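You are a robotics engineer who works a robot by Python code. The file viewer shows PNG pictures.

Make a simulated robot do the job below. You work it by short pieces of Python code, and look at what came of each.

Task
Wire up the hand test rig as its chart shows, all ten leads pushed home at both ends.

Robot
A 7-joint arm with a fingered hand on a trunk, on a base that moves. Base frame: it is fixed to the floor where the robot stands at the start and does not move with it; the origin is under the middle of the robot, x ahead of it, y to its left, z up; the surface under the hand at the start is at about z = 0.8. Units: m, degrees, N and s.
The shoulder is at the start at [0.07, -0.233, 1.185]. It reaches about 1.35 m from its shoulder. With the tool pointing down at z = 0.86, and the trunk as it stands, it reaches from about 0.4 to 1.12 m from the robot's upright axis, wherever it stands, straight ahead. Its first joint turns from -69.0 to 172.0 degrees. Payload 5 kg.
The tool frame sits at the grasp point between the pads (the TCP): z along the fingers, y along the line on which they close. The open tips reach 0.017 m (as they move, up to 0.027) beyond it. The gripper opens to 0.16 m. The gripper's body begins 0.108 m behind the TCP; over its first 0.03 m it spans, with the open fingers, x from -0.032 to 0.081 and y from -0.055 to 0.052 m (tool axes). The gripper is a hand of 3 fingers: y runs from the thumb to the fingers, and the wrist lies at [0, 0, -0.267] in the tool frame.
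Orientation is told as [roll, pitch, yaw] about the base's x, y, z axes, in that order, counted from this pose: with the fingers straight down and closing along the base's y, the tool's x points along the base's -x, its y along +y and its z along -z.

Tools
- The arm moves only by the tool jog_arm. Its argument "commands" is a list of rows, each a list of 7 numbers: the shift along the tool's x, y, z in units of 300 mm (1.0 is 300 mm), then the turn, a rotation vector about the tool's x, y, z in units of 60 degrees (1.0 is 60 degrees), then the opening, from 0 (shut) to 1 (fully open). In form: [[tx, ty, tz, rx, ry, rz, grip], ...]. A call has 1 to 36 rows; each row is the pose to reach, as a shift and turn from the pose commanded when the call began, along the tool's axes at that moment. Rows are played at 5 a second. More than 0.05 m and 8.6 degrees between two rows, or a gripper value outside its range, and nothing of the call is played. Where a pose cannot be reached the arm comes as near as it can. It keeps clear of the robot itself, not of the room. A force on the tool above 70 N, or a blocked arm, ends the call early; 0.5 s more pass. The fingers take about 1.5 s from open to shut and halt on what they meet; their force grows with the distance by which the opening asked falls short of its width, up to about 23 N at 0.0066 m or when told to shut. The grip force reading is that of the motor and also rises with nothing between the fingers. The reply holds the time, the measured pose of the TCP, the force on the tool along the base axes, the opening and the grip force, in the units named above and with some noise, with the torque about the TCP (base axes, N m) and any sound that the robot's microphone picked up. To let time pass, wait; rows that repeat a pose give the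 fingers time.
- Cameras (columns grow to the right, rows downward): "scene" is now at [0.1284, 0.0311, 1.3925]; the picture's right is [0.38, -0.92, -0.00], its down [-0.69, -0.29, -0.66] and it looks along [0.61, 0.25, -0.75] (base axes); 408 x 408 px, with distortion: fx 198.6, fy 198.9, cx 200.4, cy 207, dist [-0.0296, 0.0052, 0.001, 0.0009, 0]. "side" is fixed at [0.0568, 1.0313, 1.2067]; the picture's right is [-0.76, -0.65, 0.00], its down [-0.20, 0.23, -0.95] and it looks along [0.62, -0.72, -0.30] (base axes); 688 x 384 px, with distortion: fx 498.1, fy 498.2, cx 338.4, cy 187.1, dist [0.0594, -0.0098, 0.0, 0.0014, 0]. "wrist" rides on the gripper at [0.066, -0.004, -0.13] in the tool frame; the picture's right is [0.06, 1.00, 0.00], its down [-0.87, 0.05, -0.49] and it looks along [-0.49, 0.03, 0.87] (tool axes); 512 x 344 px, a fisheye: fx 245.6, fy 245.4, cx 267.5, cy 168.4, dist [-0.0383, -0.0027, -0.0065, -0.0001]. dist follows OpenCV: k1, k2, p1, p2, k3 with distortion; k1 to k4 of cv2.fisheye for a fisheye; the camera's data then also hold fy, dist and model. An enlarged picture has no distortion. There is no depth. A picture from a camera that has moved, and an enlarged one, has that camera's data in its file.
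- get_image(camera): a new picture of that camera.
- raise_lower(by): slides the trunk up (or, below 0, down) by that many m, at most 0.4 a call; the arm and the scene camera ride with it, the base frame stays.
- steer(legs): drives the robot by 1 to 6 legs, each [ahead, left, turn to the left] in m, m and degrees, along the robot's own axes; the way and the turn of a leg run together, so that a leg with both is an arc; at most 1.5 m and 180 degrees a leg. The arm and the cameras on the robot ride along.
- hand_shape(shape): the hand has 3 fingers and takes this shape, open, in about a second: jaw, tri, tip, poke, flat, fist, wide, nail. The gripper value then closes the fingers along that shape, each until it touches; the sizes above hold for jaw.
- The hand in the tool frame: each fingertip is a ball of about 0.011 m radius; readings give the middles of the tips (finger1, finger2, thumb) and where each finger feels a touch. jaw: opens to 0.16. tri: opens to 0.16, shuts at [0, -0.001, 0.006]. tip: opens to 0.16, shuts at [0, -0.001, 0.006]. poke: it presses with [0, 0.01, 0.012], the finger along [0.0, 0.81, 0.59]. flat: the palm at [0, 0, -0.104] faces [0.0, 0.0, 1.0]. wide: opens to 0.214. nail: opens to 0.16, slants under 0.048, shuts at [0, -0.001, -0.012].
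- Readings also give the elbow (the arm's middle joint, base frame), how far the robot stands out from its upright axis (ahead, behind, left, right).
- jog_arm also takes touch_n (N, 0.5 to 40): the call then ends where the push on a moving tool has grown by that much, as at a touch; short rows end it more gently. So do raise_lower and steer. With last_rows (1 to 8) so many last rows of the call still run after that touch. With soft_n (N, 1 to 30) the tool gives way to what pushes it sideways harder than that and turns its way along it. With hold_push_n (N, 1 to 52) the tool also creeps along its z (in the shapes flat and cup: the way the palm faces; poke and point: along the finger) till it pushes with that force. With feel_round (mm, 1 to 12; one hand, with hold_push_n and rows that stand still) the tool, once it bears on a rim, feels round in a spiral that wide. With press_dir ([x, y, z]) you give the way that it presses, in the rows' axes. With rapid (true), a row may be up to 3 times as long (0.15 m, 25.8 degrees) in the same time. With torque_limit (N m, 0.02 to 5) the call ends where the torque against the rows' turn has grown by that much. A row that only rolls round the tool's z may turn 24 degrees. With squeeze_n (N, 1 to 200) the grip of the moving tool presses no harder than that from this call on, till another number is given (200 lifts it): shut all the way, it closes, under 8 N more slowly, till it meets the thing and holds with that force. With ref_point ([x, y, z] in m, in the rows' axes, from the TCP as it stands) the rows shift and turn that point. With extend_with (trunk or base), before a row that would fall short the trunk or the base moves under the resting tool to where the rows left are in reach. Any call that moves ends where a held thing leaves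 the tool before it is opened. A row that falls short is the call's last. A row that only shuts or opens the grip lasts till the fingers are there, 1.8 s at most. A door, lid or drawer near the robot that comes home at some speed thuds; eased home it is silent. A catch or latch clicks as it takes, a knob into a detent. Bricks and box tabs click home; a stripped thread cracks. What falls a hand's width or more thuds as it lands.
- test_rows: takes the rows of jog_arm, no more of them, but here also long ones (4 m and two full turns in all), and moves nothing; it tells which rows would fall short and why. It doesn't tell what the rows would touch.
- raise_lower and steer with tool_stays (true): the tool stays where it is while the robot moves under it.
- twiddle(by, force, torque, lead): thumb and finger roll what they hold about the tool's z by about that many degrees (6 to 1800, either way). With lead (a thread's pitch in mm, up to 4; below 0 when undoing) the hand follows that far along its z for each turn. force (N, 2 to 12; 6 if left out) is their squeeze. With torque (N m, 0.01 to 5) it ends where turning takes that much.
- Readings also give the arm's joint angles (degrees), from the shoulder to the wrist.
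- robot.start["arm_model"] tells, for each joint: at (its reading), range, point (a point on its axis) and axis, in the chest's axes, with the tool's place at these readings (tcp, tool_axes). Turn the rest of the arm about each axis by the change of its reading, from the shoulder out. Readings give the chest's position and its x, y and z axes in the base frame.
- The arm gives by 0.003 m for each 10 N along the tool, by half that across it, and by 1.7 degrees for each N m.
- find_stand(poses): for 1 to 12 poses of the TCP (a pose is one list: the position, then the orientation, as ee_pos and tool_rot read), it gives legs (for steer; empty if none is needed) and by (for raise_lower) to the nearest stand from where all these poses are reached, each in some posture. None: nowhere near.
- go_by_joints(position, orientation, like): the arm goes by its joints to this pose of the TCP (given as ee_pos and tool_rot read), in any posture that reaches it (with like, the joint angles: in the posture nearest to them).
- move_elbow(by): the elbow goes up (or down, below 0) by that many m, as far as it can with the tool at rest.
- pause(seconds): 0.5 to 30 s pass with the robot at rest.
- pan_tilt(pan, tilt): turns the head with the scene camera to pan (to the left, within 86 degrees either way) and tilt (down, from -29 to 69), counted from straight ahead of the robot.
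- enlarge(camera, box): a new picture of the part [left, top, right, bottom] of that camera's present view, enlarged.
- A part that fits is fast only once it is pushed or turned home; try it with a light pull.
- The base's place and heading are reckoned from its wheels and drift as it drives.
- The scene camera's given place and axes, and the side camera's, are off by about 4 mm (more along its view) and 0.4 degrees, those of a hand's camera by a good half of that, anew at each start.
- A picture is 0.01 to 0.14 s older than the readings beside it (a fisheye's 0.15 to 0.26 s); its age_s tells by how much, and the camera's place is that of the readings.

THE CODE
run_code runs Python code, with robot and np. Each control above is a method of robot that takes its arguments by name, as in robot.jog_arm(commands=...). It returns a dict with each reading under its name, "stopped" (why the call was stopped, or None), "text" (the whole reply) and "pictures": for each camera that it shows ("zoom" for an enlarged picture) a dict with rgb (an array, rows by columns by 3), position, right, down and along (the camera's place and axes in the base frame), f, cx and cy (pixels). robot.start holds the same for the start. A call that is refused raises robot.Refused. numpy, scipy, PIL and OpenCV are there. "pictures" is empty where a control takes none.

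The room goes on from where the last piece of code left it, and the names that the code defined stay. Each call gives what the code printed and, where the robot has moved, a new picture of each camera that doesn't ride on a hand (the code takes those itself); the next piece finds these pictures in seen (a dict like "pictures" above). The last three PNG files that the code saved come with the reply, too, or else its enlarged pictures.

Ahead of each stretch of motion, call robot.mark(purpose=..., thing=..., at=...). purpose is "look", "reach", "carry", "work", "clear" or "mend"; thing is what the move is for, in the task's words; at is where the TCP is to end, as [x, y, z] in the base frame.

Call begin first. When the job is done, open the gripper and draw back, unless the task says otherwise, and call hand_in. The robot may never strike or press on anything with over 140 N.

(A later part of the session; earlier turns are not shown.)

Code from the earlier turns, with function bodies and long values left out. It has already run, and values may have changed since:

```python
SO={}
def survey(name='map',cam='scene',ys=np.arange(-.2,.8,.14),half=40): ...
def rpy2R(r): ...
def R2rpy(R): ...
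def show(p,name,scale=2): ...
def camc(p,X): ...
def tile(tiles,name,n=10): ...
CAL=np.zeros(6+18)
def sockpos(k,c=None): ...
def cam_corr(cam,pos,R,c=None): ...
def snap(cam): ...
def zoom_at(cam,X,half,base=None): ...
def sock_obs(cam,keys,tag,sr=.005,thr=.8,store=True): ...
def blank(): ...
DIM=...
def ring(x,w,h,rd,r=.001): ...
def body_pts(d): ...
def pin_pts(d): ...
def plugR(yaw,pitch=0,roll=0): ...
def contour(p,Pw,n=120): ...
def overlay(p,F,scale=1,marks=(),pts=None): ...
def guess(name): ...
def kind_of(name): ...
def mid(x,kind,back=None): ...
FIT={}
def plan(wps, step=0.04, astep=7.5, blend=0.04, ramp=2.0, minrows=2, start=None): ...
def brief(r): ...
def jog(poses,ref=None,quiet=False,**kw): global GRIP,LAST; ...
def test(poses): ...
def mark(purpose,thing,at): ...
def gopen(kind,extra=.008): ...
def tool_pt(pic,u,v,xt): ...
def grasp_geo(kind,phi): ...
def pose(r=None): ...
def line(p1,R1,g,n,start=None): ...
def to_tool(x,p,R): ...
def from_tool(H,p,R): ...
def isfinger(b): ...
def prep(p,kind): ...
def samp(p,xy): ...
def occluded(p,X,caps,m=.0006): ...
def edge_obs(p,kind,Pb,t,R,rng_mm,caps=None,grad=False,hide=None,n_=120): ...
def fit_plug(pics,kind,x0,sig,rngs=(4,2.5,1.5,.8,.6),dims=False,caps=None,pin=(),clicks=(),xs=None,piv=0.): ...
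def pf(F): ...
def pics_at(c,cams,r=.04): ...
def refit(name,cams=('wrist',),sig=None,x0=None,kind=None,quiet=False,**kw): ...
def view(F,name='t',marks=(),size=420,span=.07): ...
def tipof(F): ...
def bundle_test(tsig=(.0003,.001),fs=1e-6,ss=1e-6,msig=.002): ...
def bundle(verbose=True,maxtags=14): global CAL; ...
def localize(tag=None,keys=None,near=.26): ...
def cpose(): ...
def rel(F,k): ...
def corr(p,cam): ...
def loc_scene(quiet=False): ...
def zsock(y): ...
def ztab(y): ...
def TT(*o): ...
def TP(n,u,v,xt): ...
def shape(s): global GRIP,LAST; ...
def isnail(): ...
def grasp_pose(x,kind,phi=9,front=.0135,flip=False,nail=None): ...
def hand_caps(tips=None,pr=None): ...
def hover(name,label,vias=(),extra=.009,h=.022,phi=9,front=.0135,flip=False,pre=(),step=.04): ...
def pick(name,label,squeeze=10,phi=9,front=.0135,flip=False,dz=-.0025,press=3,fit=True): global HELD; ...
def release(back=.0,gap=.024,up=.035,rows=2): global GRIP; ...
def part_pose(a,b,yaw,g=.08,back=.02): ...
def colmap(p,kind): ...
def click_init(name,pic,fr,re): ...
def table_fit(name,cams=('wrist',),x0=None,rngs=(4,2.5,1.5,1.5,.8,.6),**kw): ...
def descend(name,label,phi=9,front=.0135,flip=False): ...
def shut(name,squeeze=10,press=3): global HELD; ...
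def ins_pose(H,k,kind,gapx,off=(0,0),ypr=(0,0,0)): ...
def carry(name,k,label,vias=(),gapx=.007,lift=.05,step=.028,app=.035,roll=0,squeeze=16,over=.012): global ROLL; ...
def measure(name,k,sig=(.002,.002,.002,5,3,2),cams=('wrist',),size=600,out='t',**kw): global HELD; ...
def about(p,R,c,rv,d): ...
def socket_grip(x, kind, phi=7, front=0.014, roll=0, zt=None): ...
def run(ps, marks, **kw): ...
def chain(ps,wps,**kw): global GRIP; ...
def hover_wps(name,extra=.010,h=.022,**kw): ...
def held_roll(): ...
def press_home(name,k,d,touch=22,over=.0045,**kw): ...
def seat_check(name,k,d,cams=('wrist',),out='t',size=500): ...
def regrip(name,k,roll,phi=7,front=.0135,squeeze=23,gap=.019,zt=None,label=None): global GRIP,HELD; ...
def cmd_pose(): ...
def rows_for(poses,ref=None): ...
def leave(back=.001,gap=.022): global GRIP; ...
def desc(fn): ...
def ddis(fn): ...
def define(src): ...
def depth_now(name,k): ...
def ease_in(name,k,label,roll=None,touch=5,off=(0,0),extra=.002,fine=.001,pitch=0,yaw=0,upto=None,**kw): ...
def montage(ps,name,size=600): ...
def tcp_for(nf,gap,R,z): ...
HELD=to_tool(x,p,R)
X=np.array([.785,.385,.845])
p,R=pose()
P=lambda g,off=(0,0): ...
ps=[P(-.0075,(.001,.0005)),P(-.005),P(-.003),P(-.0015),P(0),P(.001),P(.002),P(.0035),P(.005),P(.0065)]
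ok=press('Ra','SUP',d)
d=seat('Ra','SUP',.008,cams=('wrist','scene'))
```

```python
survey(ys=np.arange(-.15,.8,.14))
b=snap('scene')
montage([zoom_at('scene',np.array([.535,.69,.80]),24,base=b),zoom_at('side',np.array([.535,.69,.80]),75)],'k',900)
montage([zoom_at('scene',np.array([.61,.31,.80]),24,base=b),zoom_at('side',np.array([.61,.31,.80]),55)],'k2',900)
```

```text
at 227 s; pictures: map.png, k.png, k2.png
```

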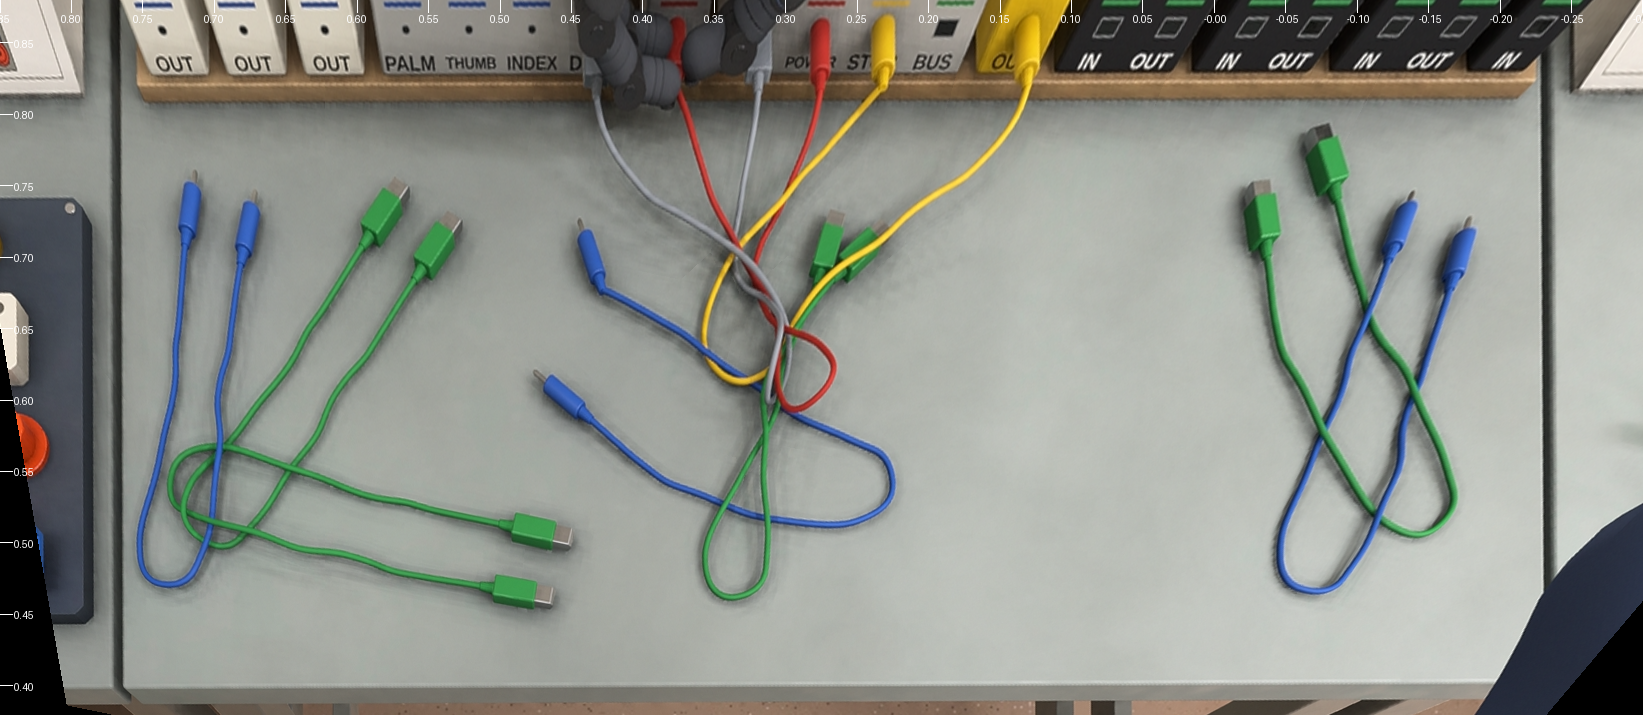

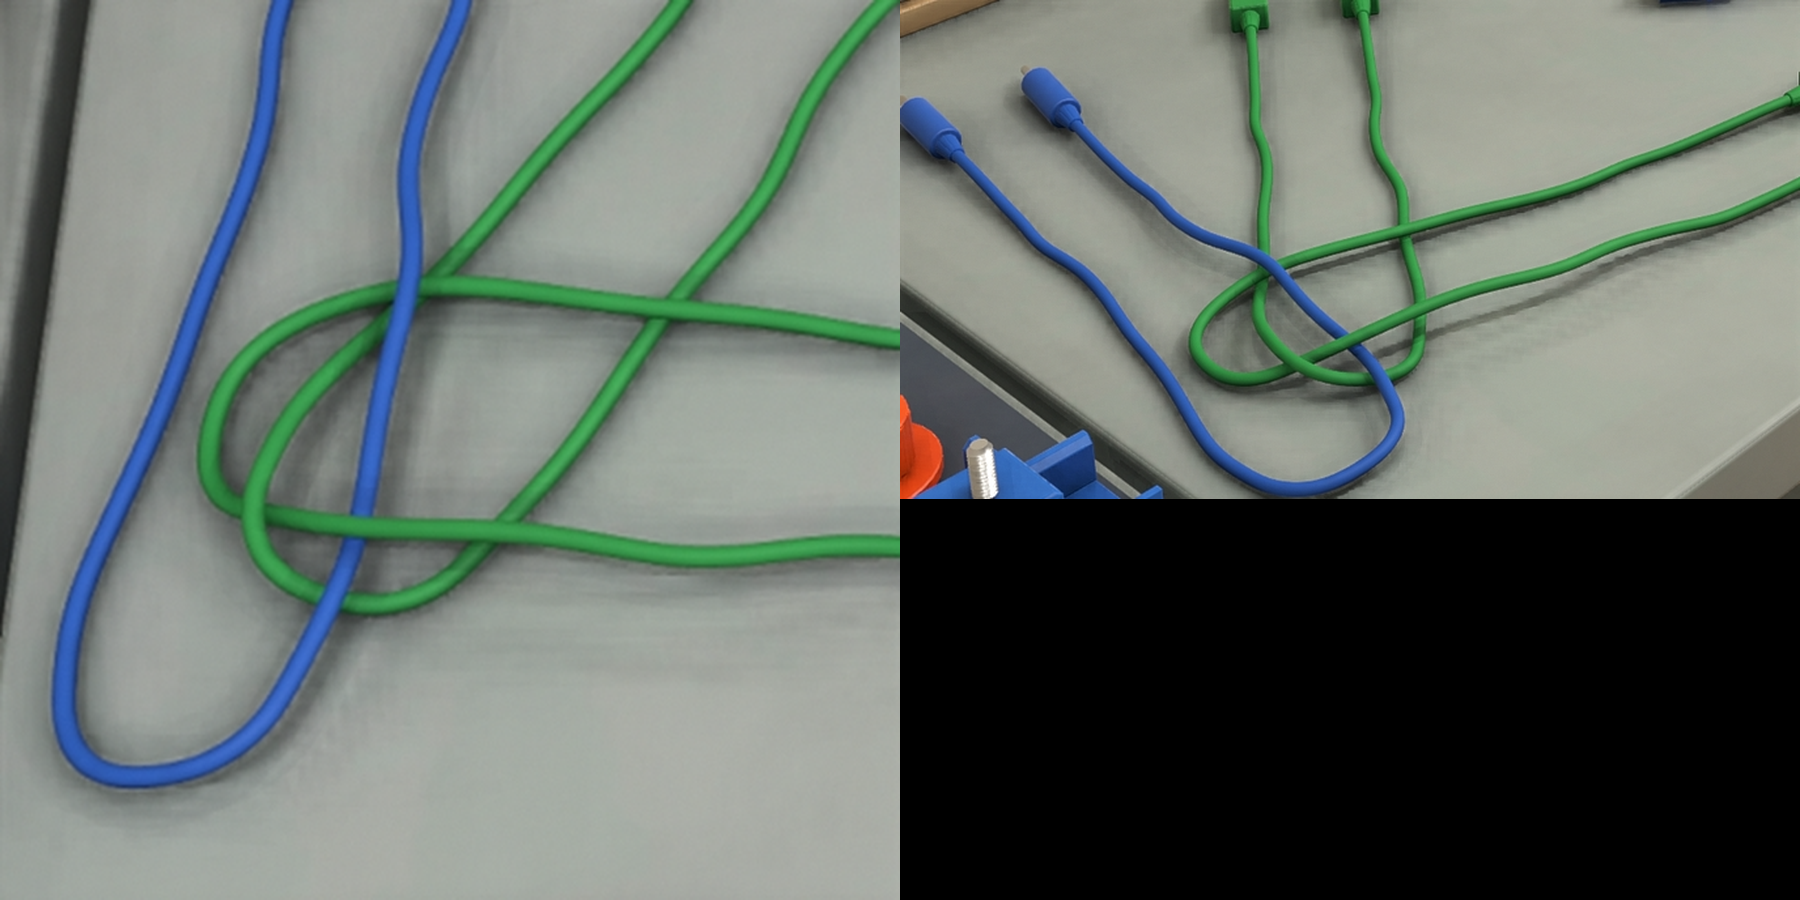

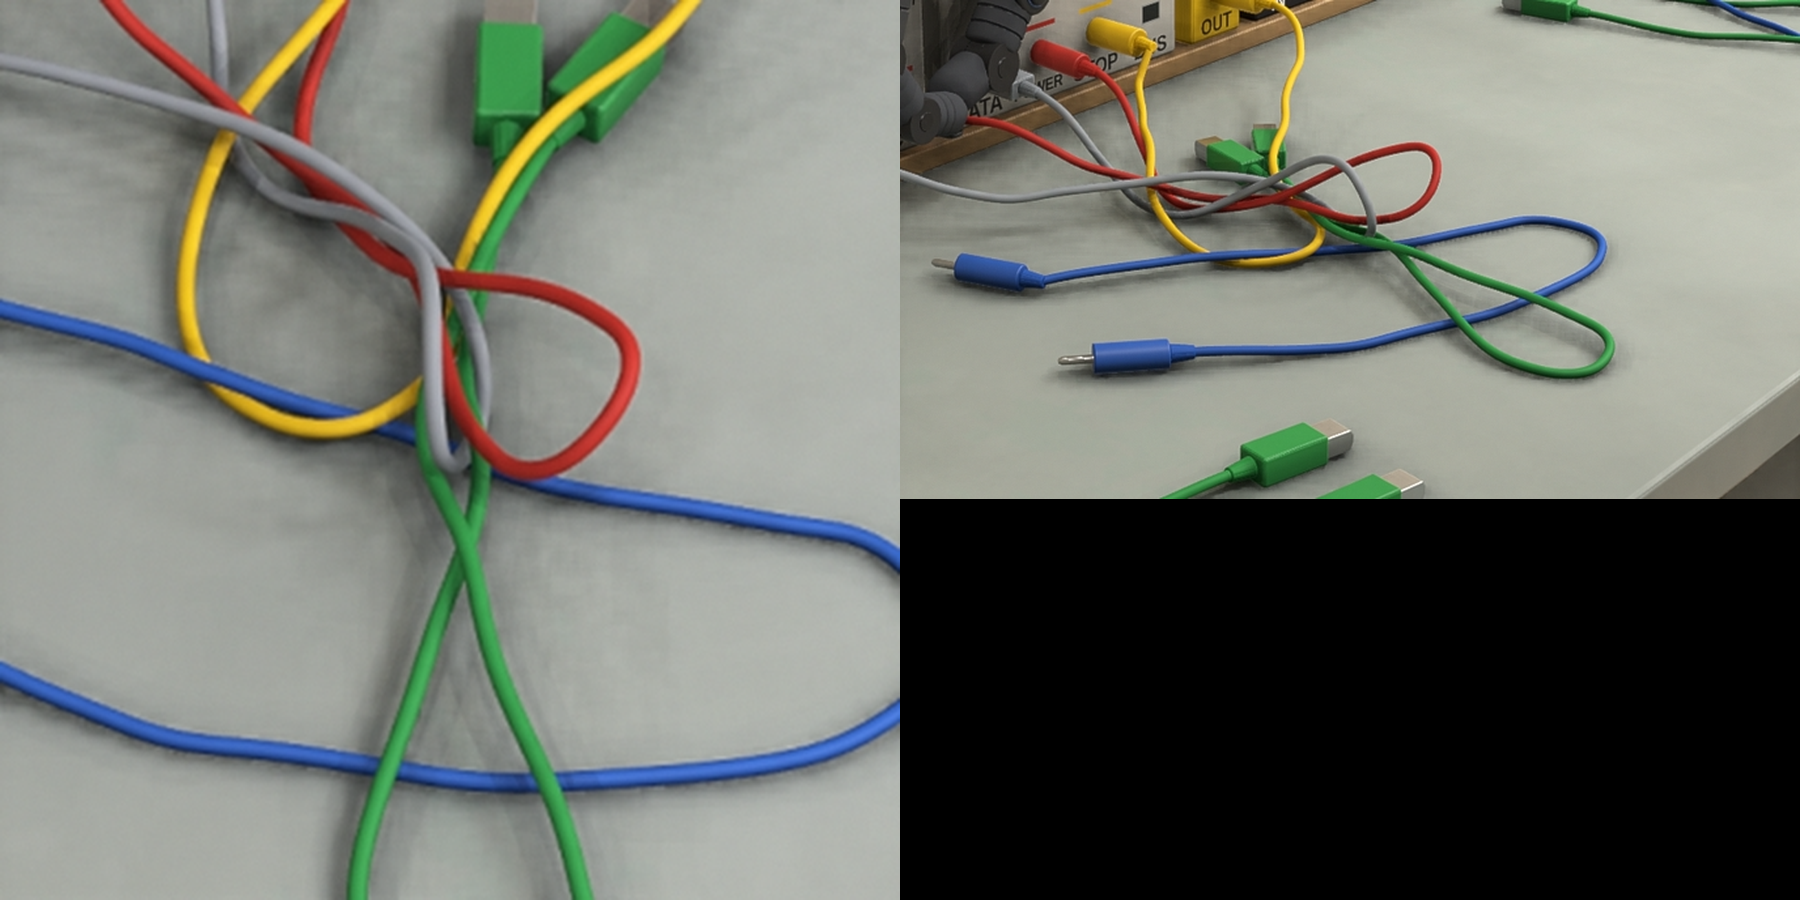

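```python
b=snap('scene')
montage([zoom_at('scene',np.array([.60,-.11,.80]),24,base=b),zoom_at('side',np.array([.60,-.11,.80]),40)],'k',900)
montage([zoom_at('side',np.array([.49,.48,.805]),30),zoom_at('scene',np.array([.49,.48,.805]),14,base=b)],'k2',800)
montage([zoom_at('side',np.array([.72,.56,.805]),30),zoom_at('scene',np.array([.705,.26,.805]),10,base=b)],'k3',800)
```

```text
at 227 s; pictures: k.png, k2.png, k3.png
```

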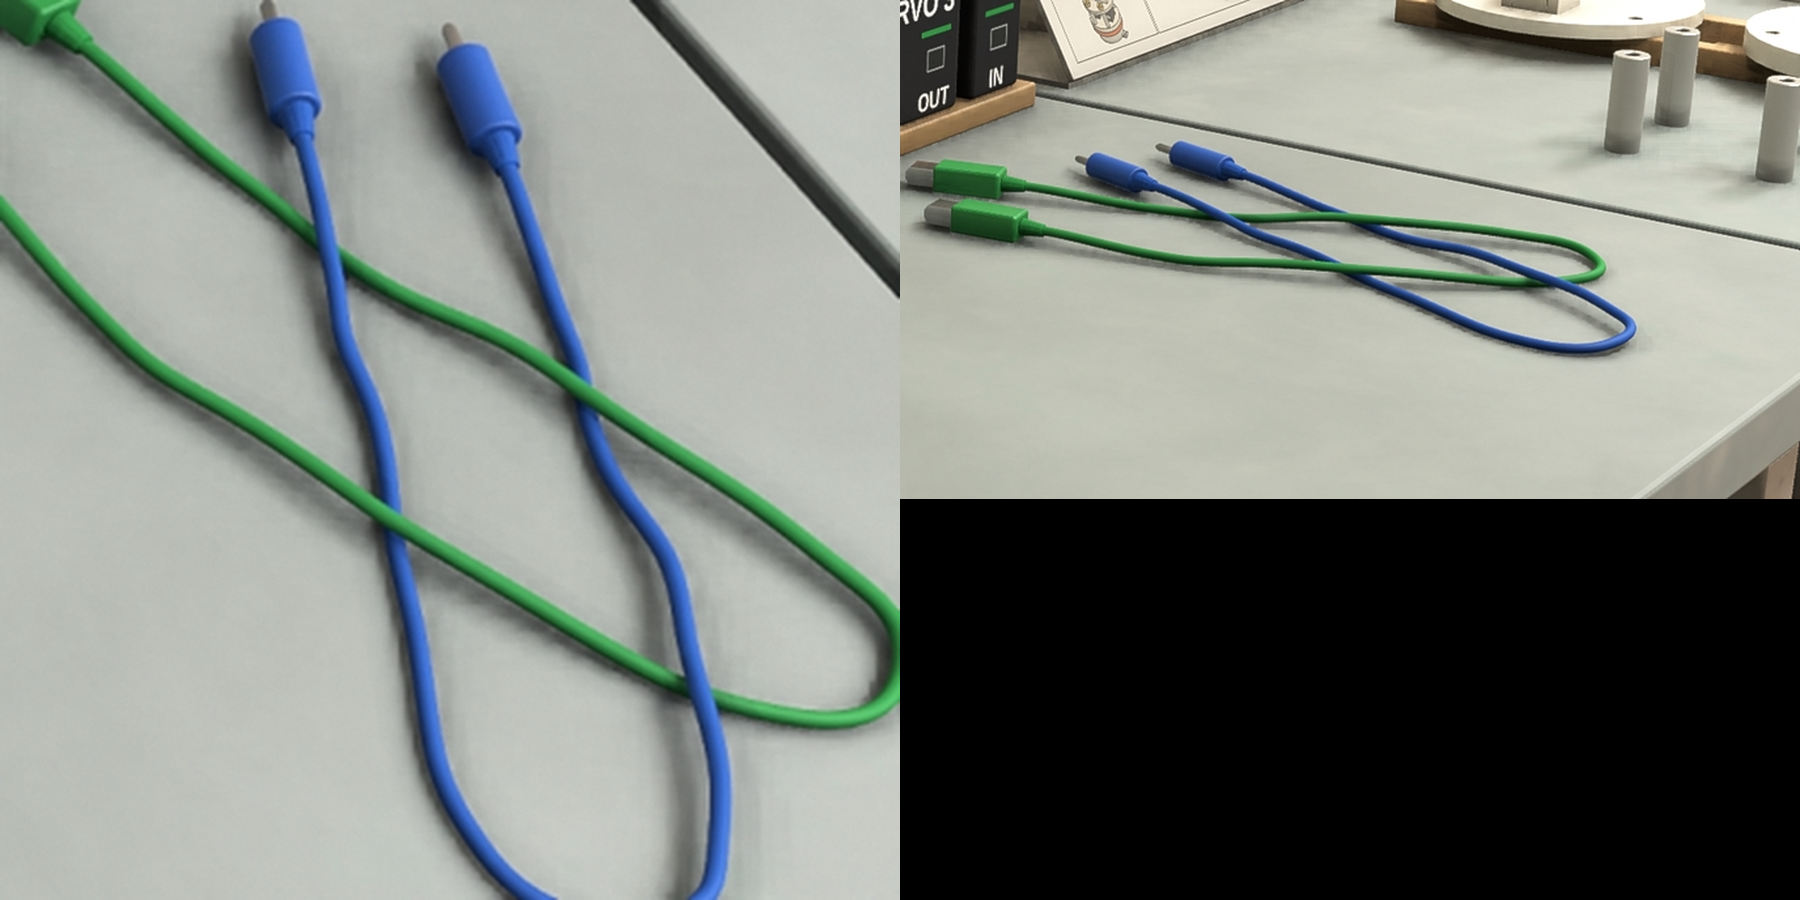

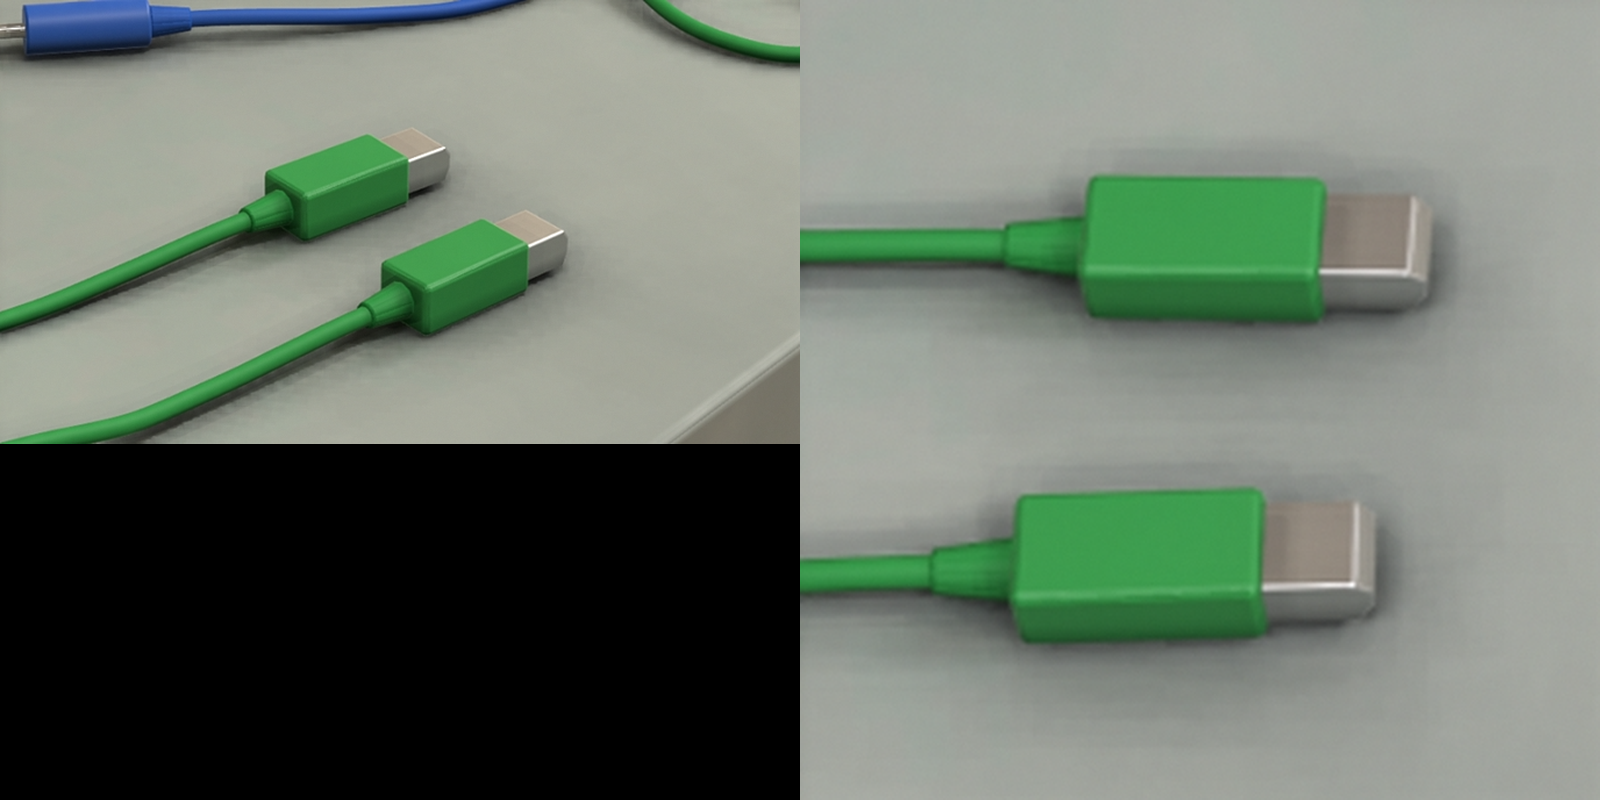

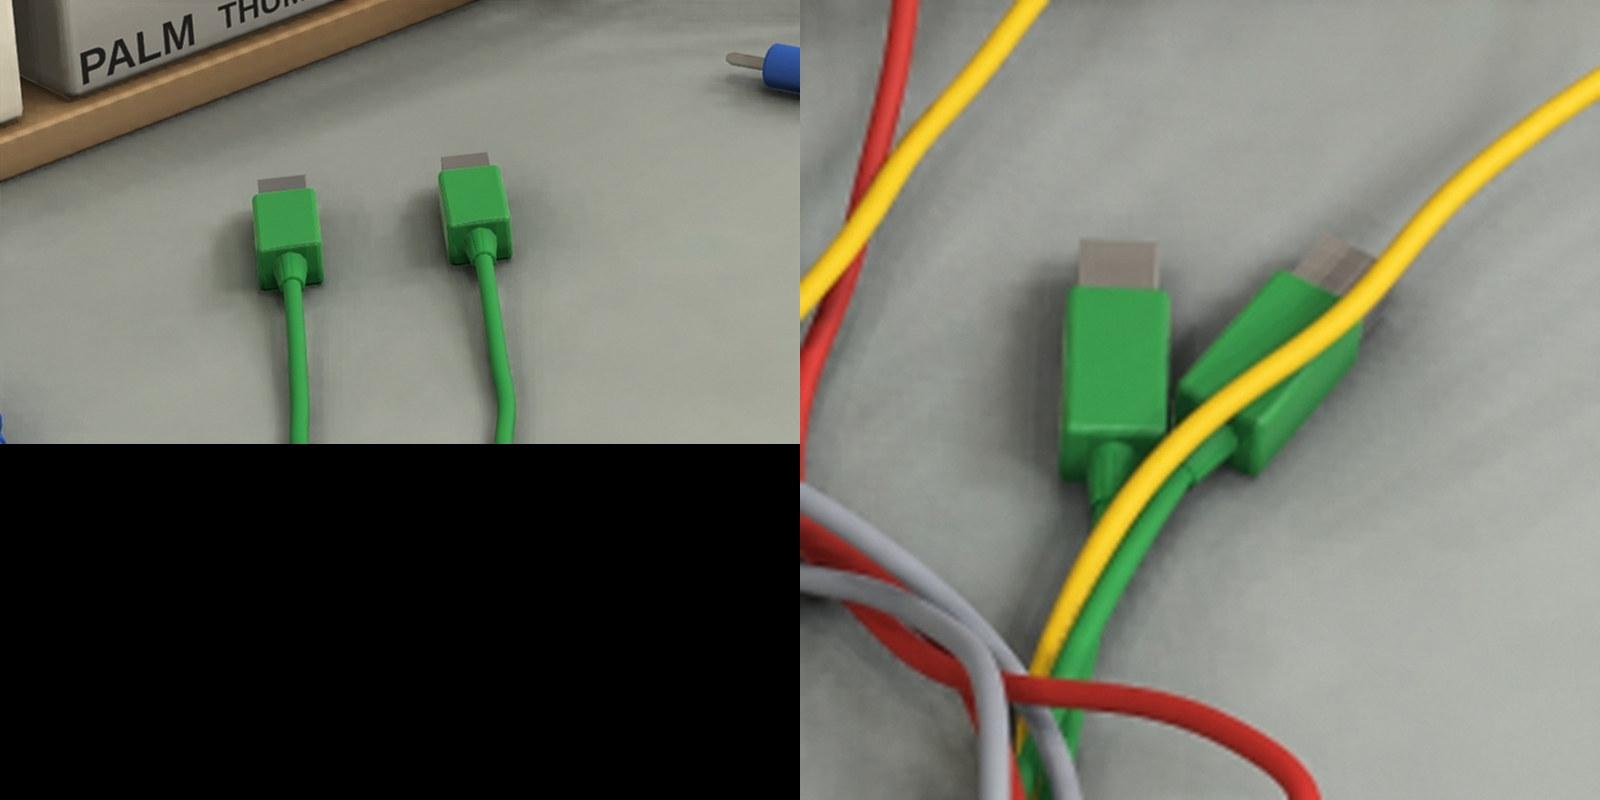

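```python
loc_scene()
FIT['B2a']={'x':np.array([.72,.44,.805,20,0,0])}
print(color_init('B2a','scene',np.array([.70,.435,.805]),r=.04))
F=table_fit('B2a',cams=('scene','side')); view(F,'t',size=500)
xs=np.r_[SO['R_IX'],np.degrees(CAL[3]),0,0]
H=(np.array([-.0275,-.005,-.006]),rpy2R([0,0,9]).T)
tips=[[.0146,.0097,-.0118],[-.0158,.0113,-.0113],[-.0004,-.0137,-.0127]]
for roll in (-8,-11,-14,-17):
    pi,Ri=ins_pose(H,'R_IX','b',-.014,ypr=(0,0,roll)); print(roll,R2rpy(Ri),clear_of(pi,Ri,tips))
```

```text
scene loc 14 [-0.2 -0.3  0.2] [ 0.02 -0.01  0.01] res 0.3
[ 0.7179  0.4397  0.8049 16.3724  0.      0.    ]
B2a x [0.7192 0.4405 0.8049] ypr [18.3  0.   0. ] sd [0.13 0.09 0.09 0.31 0.1  0.2 ] n [(0, 0, 108), (1, 0, 74)] rms 0.17 dims [30.2 11.6 11.6] pl 14.0
-8 [-7.9028  1.2475  9.1865] {'R_DATA': np.float64(-2.4)}
-11 [-10.8678   1.7105   9.11  ] {'R_DATA': np.float64(-0.3)}
-14 [-13.8343   2.1689   9.0095] {'R_DATA': np.float64(1.7)}
-17 [-16.8026   2.6215   8.8855] {'R_DATA': np.float64(3.7)}
at 227 s; pictures: t.png
```

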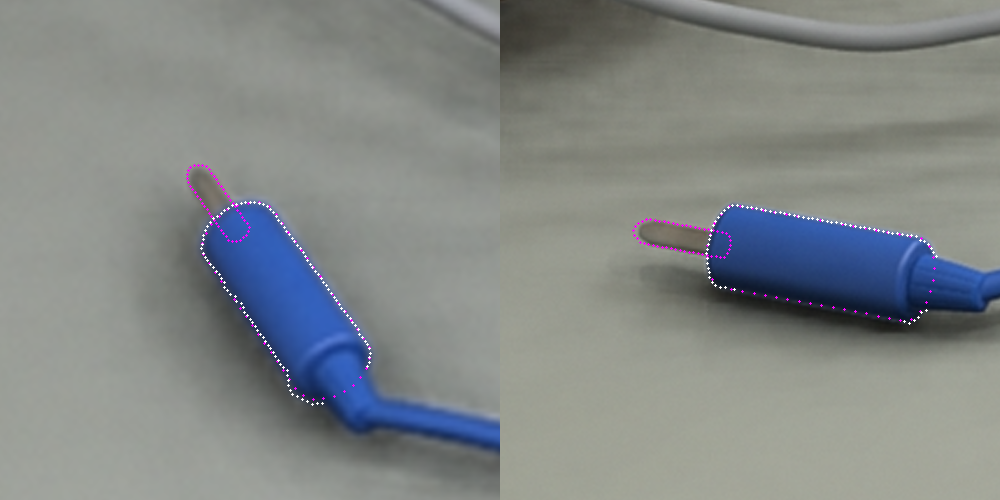

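```python
define('''
def release(gap=.012,up=.05,back=.012,n=None):
    # relieve the push, open a little, rise along the hand's own axis
    global GRIP
    p,R=pose(); u=-R[:,2]; g=gap/.16; GRIP=g
    ps=[(p,R,g*.55),(p-ex*.001+u*.001,R,g),(p-ex*.002+u*.004,R,g),(p-ex*.003+u*.012,R,g)]
    return ps,p-ex*back+u*up,R
''')
ps,p1,R1=release(gap=.012,up=.05,back=.015)
W,pg=hover_wps('B2a',extra=.011,h=.02,phi=9,front=.0135)
ps=chain(ps,[(p1,R1,.014/.16),(W[0][0]+[.01,-.004,.035],W[0][1],W[0][2])]+W,step=.028,blend=.025); ps+=[ps[-1]]
print(len(ps),test(ps))
r=run(ps,{0:('clear','red lead, second plug',p1),6:('reach','blue lead, first plug',pg)})
localize(near=.35); F=table_fit('B2a'); view(F,'t',size=500); show(snap('wrist'),'w',2)
```

```text
14 every row is in reach
fingertips at the last pose, as now bent (base frame): [[0.677, 0.434, 0.831], [0.703, 0.449, 0.83], [0.701, 0.42, 0.832]]
at [0.6962, 0.4326, 0.8192] [-0.3, -0.2, 26.9] [0.5, -1.4, -0.2] [110.5, 23.1, -121.9, 111.7, -61.8, 8.6, 58.9] [[0.0145, 0.021, -0.0117], [-0.014, 0.0189, -0.0114], [0.0004, -0.0207, -0.0134]]
loc ['R_IX', 'D_BUS'] [-0.7  1.2  1.5] [ 0.01 -0.05  0.06] res 0.04
B2a x [0.7186 0.4403 0.8057] ypr [18.2 -0.   0. ] sd [0.11 0.07 0.18 0.16 0.1  0.2 ] n [(0, 0, 105)] rms 0.89 dims [30.2 11.6 11.6] pl 14.0
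at 231 s; pictures: scene, side, t.png, w.png
```

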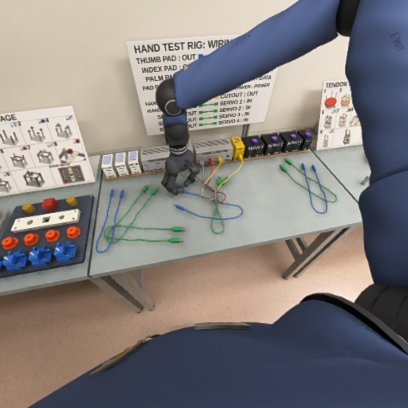

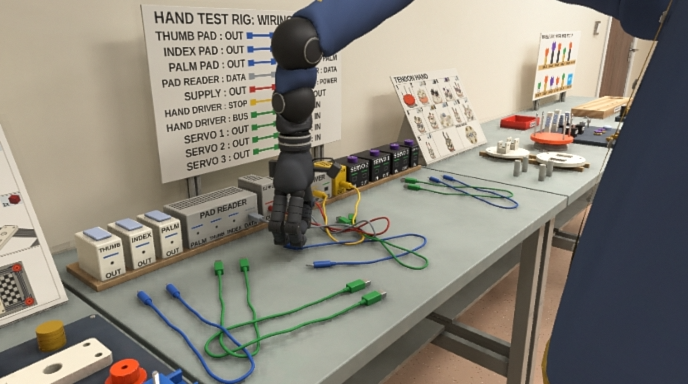

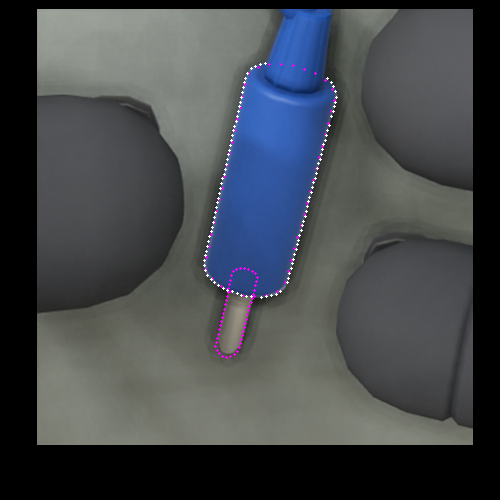

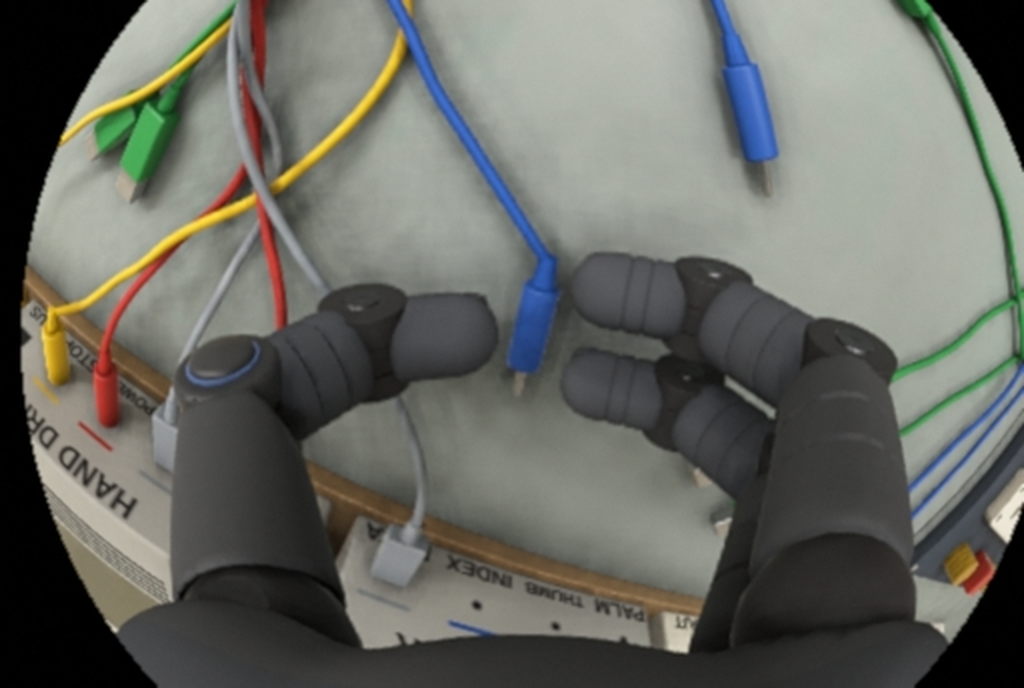

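```python
x0=descend('B2a','blue lead, first plug',phi=9,front=.0135)
localize(near=.35); p,R=pose()
Fc=refit('B2a',('wrist',),x0=x0,sig=(.003,.003,.00005,8,.1,.1),rngs=(3,2,1.5,1,.8,.6),dims=[.1,.1,1e-4,.1],pin=(0,)); print(Fc['dims'],Fc['pl'],to_tool(Fc['x'],p,R)[0]*1e3)
view(Fc,'t',size=600)
```

```text
down [ 0.   0.5 -1. ] [-0.2, -0.2, -0.1] [None, [-0.0149, 0.019, -0.0015], [0.0001, -0.0209, -0.0013]] True
no sockets seen
B2a x [0.7207 0.4409 0.8036] ypr [18.2  0.  -0. ] sd [0.07 0.04 0.05 0.08 0.1  0.1 ] n [(0, 0, 106), (0, 1, 34)] rms 0.09 dims [30.9 12.1 12.1] pl 13.4
[0.0309 0.0121 0.0121] 0.013363198729132369 [-27.7808  -4.2219  -5.6597]
at 232 s; pictures: scene, side, t.png
```

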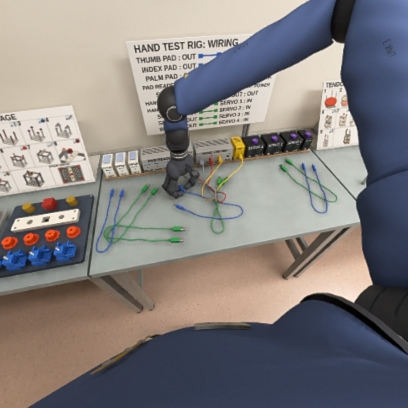

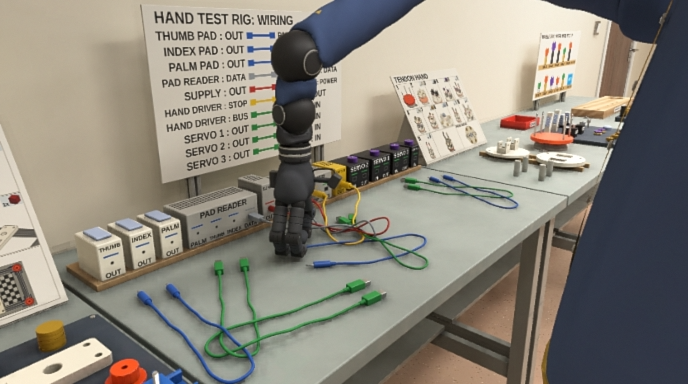

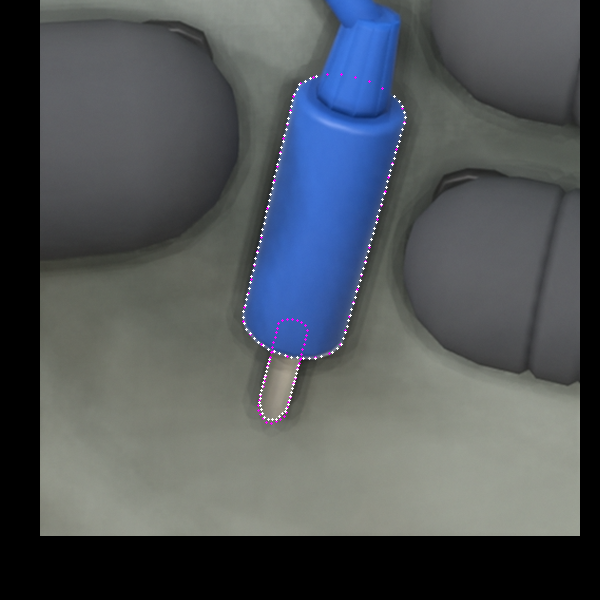

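```python
DIM['b'].update(L=.0308,w=.01205,h=.01205,pl=.0134)
F=shut2('B2a',want=.028,squeeze=12)
```

```text
{'ee_pos': [0.6935, 0.4306, 0.7976], 'ft_force': [-0.4, -1.0, 2.1], 'finger_gap': 0.005, 'grasp_force': 11.9, 'fingertips': [[0.0154, 0.0112, -0.0135], [-0.0154, 0.0122, -0.0122], [0.0002, -0.014, -0.0146]], 'touch': [[0.0099, 0.0046, -0.0085], [-0.0145, 0.0041, -0.0107], [-0.0023, -0.0049, -0.0118]], 'stopped': None}
no sockets seen
B2a x [0.7223 0.4376 0.8061] ypr [16.9  1.  -0. ] sd [0.3  0.15 0.39 0.15 0.54 0.1 ] n [(0, 0, 49), (0, 1, 34)] rms 0.15 dims [30.8 12.1 12.1] pl 13.4
in tool [-28.0988  -6.374   -8.272 ] yaw 10.4
at 234 s; pictures: scene, side, t.png
```

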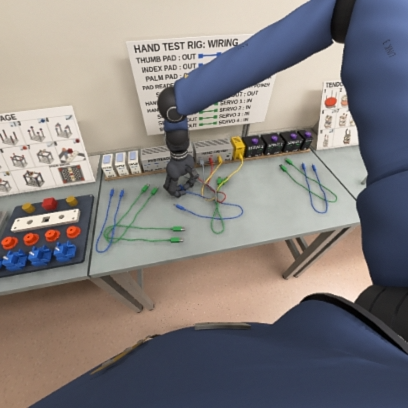

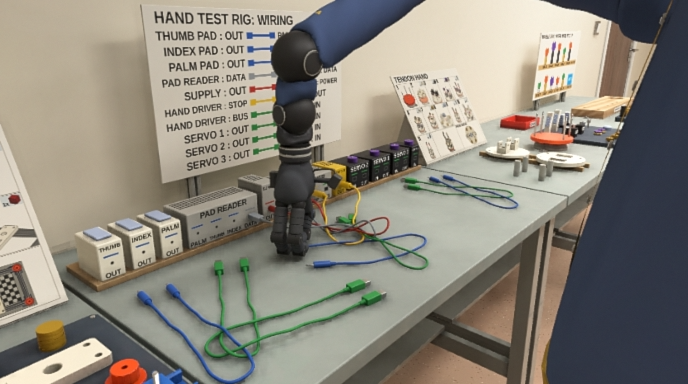

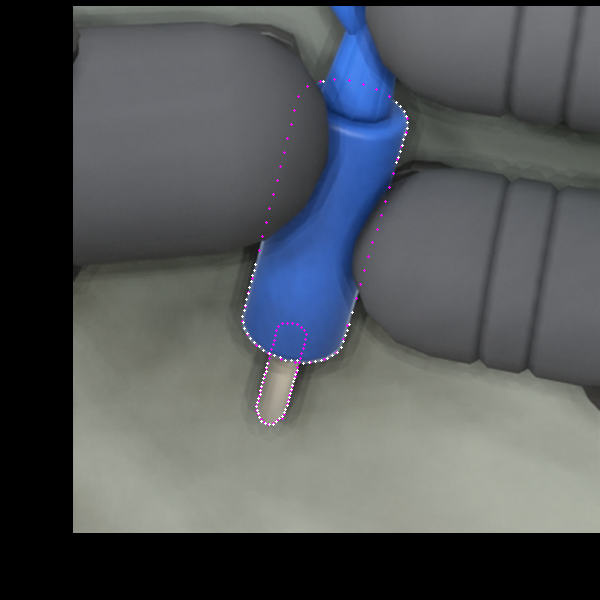

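```python
r=carry('B2a','R_IX','blue lead, first plug to PAD READER INDEX',vias=[],lift=.04,squeeze=13,roll=-16,gapx=.006,app=.025,over=.012,step=.022)
F=measure('B2a','R_IX',sig=(.002,.002,.002,5,4,.1),cams=('wrist','scene'))
```

```text
ee_pos: [0.7759, 0.4771, 0.8319] | tool_rot: [-15.2, 3.7, 10.1] | ft_force: [0.2, -0.2, -0.6] | mean force: [0.19, -0.57, -0.59] | torque: [0.01, -0.01, -0.03] | finger_gap: 0.0027 | grasp_force: 12.9 | fingertips: [[0.0153, 0.0101, -0.0121], [-0.0151, 0.0114, -0.0118], [-0.0001, -0.013, -0.0143]] | touch: [[0.0106, 0.0034, -0.0056], [-0.0141, 0.0038, -0.0086], [-0.0027, -0.0056, -0.0079]] | joint angles: [110.2, 6.1, -124.3, 91.9, -73.8, 17.8, 69.7] | joints allow a turn about the tool's z of: [100.0, -250.0]
loc ['TH', 'R_TH', 'R_IX', 'D_BUS'] [-0.4 -0.5 -1.1] [0.08 0.05 0.05] res 0.05
B2a x [0.8063 0.4781 0.8373] ypr [  0.2   4.1 -15.7] sd [0.3  0.06 0.36 0.13 0.57 0.1 ] n [(0, 0, 51), (0, 1, 36), (1, 0, 26)] rms 0.27 dims [30.8 12.  12. ] pl 13.4
tip-R_IX [-4.69  0.86 -0.87] mm, ypr [ -0.1   4.1 -15.7] in tool [-29.4104  -7.0651  -7.0071]
at 236 s; pictures: scene, side, t.png
```

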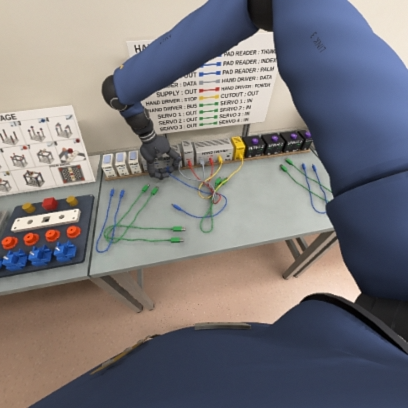

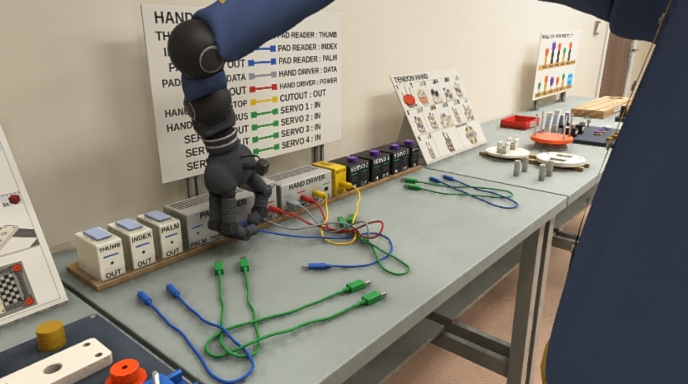

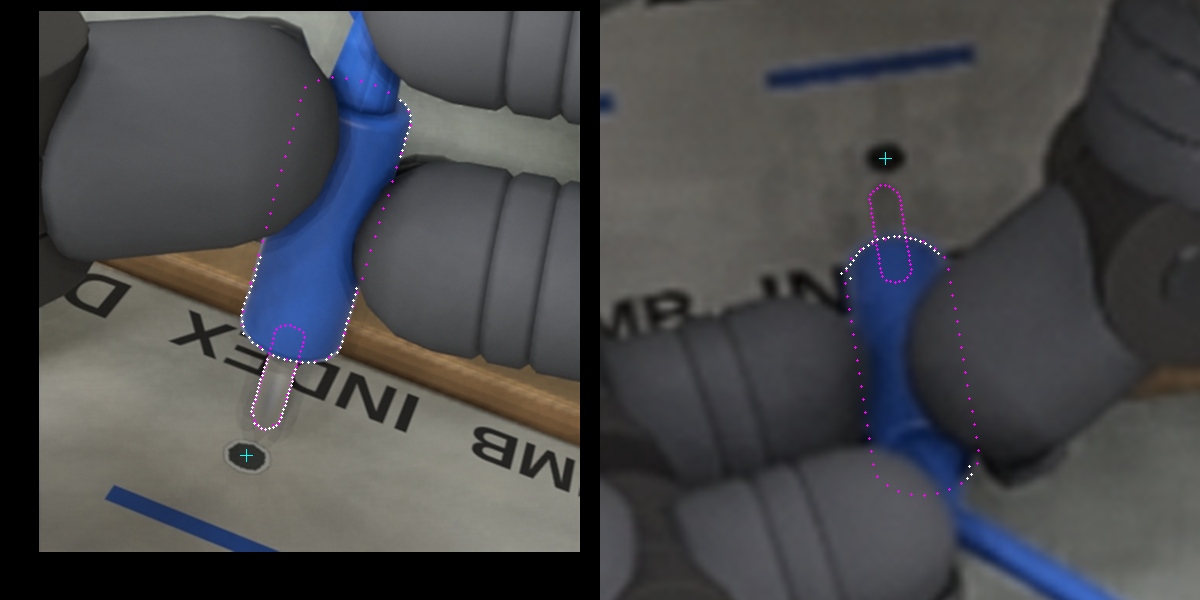

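```python
r,d=ease_in('B2a','R_IX','blue lead into PAD READER INDEX',touch=4,pitch=1.5,upto=.011)
d=seat('B2a','R_IX',d,cams=('wrist','scene'))
```

```text
ee_pos: [0.7881, 0.4759, 0.8338] | tool_rot: [-15.0, 6.2, 10.1] | ft_force: [3.4, 0.8, 0.0] | torque: [0.0, 0.03, 0.03] | finger_gap: 0.0014 | grasp_force: 13.0 | fingertips: [[0.0153, 0.0101, -0.0121], [-0.0148, 0.0122, -0.0118], [-0.0001, -0.013, -0.0143]] | touch: [[0.0098, 0.0034, -0.0057], [-0.0137, 0.0041, -0.0091], [-0.0031, -0.0053, -0.0066]] | joint angles: [111.2, 4.2, -127.5, 88.6, -72.1, 22.4, 67.0] | joints allow a turn about the tool's z of: [110.0, -250.0] | stopped in row 11: the force on the tool changed by as much as was asked; the commanded pose now lies on the row's line, as far along as the tool got
depth by pose 8.1 of 13.4
loc ['TH', 'IX', 'R_TH', 'D_BUS'] [-0.6  0.7 -0.6] [0.07 0.04 0.13] res 0.05
tip-R_IX [ 6.02  0.27 -0.49] mm, ypr [ 1.7 -1.8 -0. ] depth 6.0 of 13.4 in tool [-28.1269  -6.0636  -7.8393] rms 0.3
at 239 s; pictures: scene, side, t.png
```

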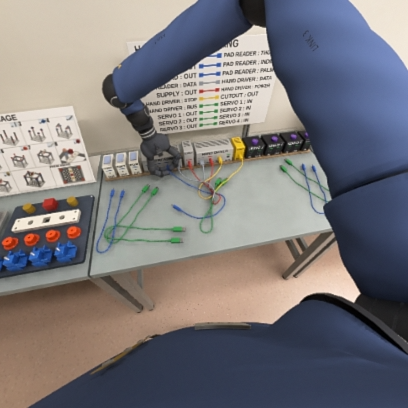

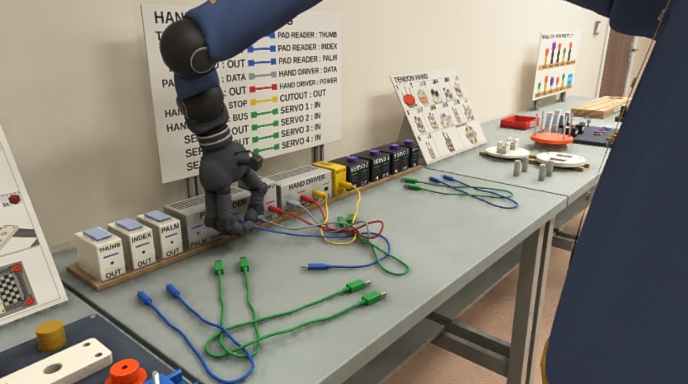

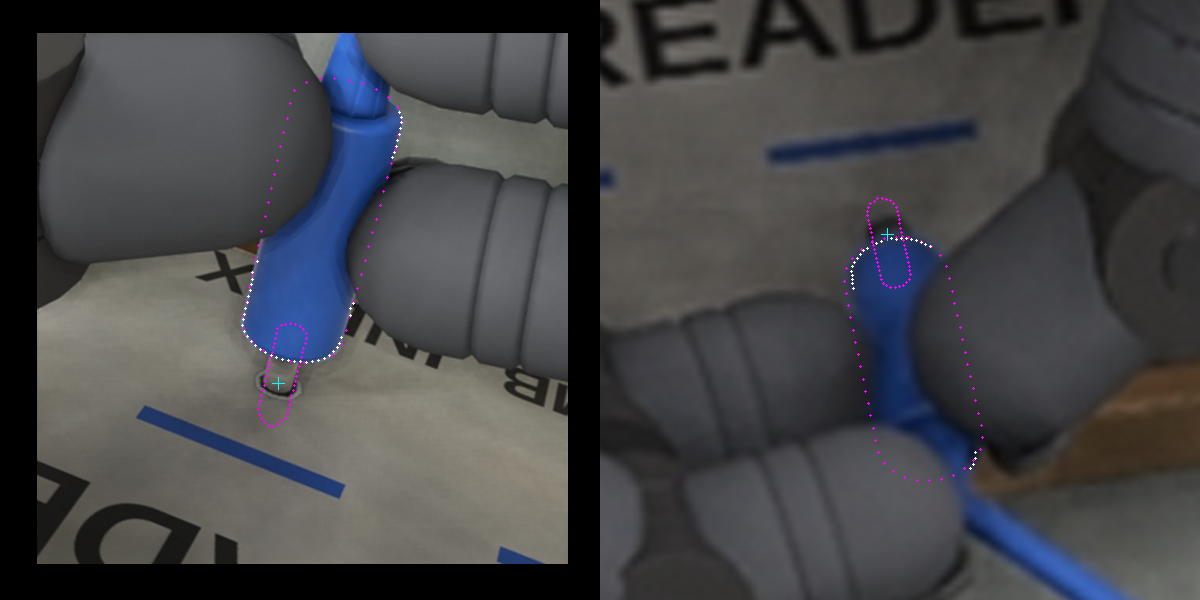

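```python
ok=press('B2a','R_IX',d,dz=-.0007); print(ok)
d=seat('B2a','R_IX',.0125,cams=('wrist','scene'))
```

```text
ee_pos: [0.7958, 0.4779, 0.8348] | tool_rot: [-15.0, 6.3, 10.2] | ft_force: [-17.0, 1.0, 2.2] | torque: [-0.02, -0.08, 0.04] | finger_gap: 0.0 | grasp_force: 23.2 | fingertips: [[0.0153, 0.0101, -0.0121], [-0.0152, 0.0121, -0.0123], [-0.0001, -0.0127, -0.0135]] | touch: [[0.0101, 0.004, -0.0064], [-0.0137, 0.0044, -0.0097], [-0.0045, -0.0053, -0.0067]] | joint angles: [110.7, 3.8, -127.8, 86.7, -72.3, 22.9, 65.5] | joints allow a turn about the tool's z of: [110.0, -240.0] | heard: snap
True
loc ['TH', 'IX', 'D_BUS'] [ 0.2  0.5 -1.1] [-0.01  0.02  0.14] res 0.05
tip-R_IX [13.99  0.25 -0.08] mm, ypr [ 1.4 -0.2 -0. ] depth 14.0 of 13.4 in tool [-28.0254  -6.1624  -7.9256] rms 0.35
at 241 s; pictures: scene, side, t.png
```

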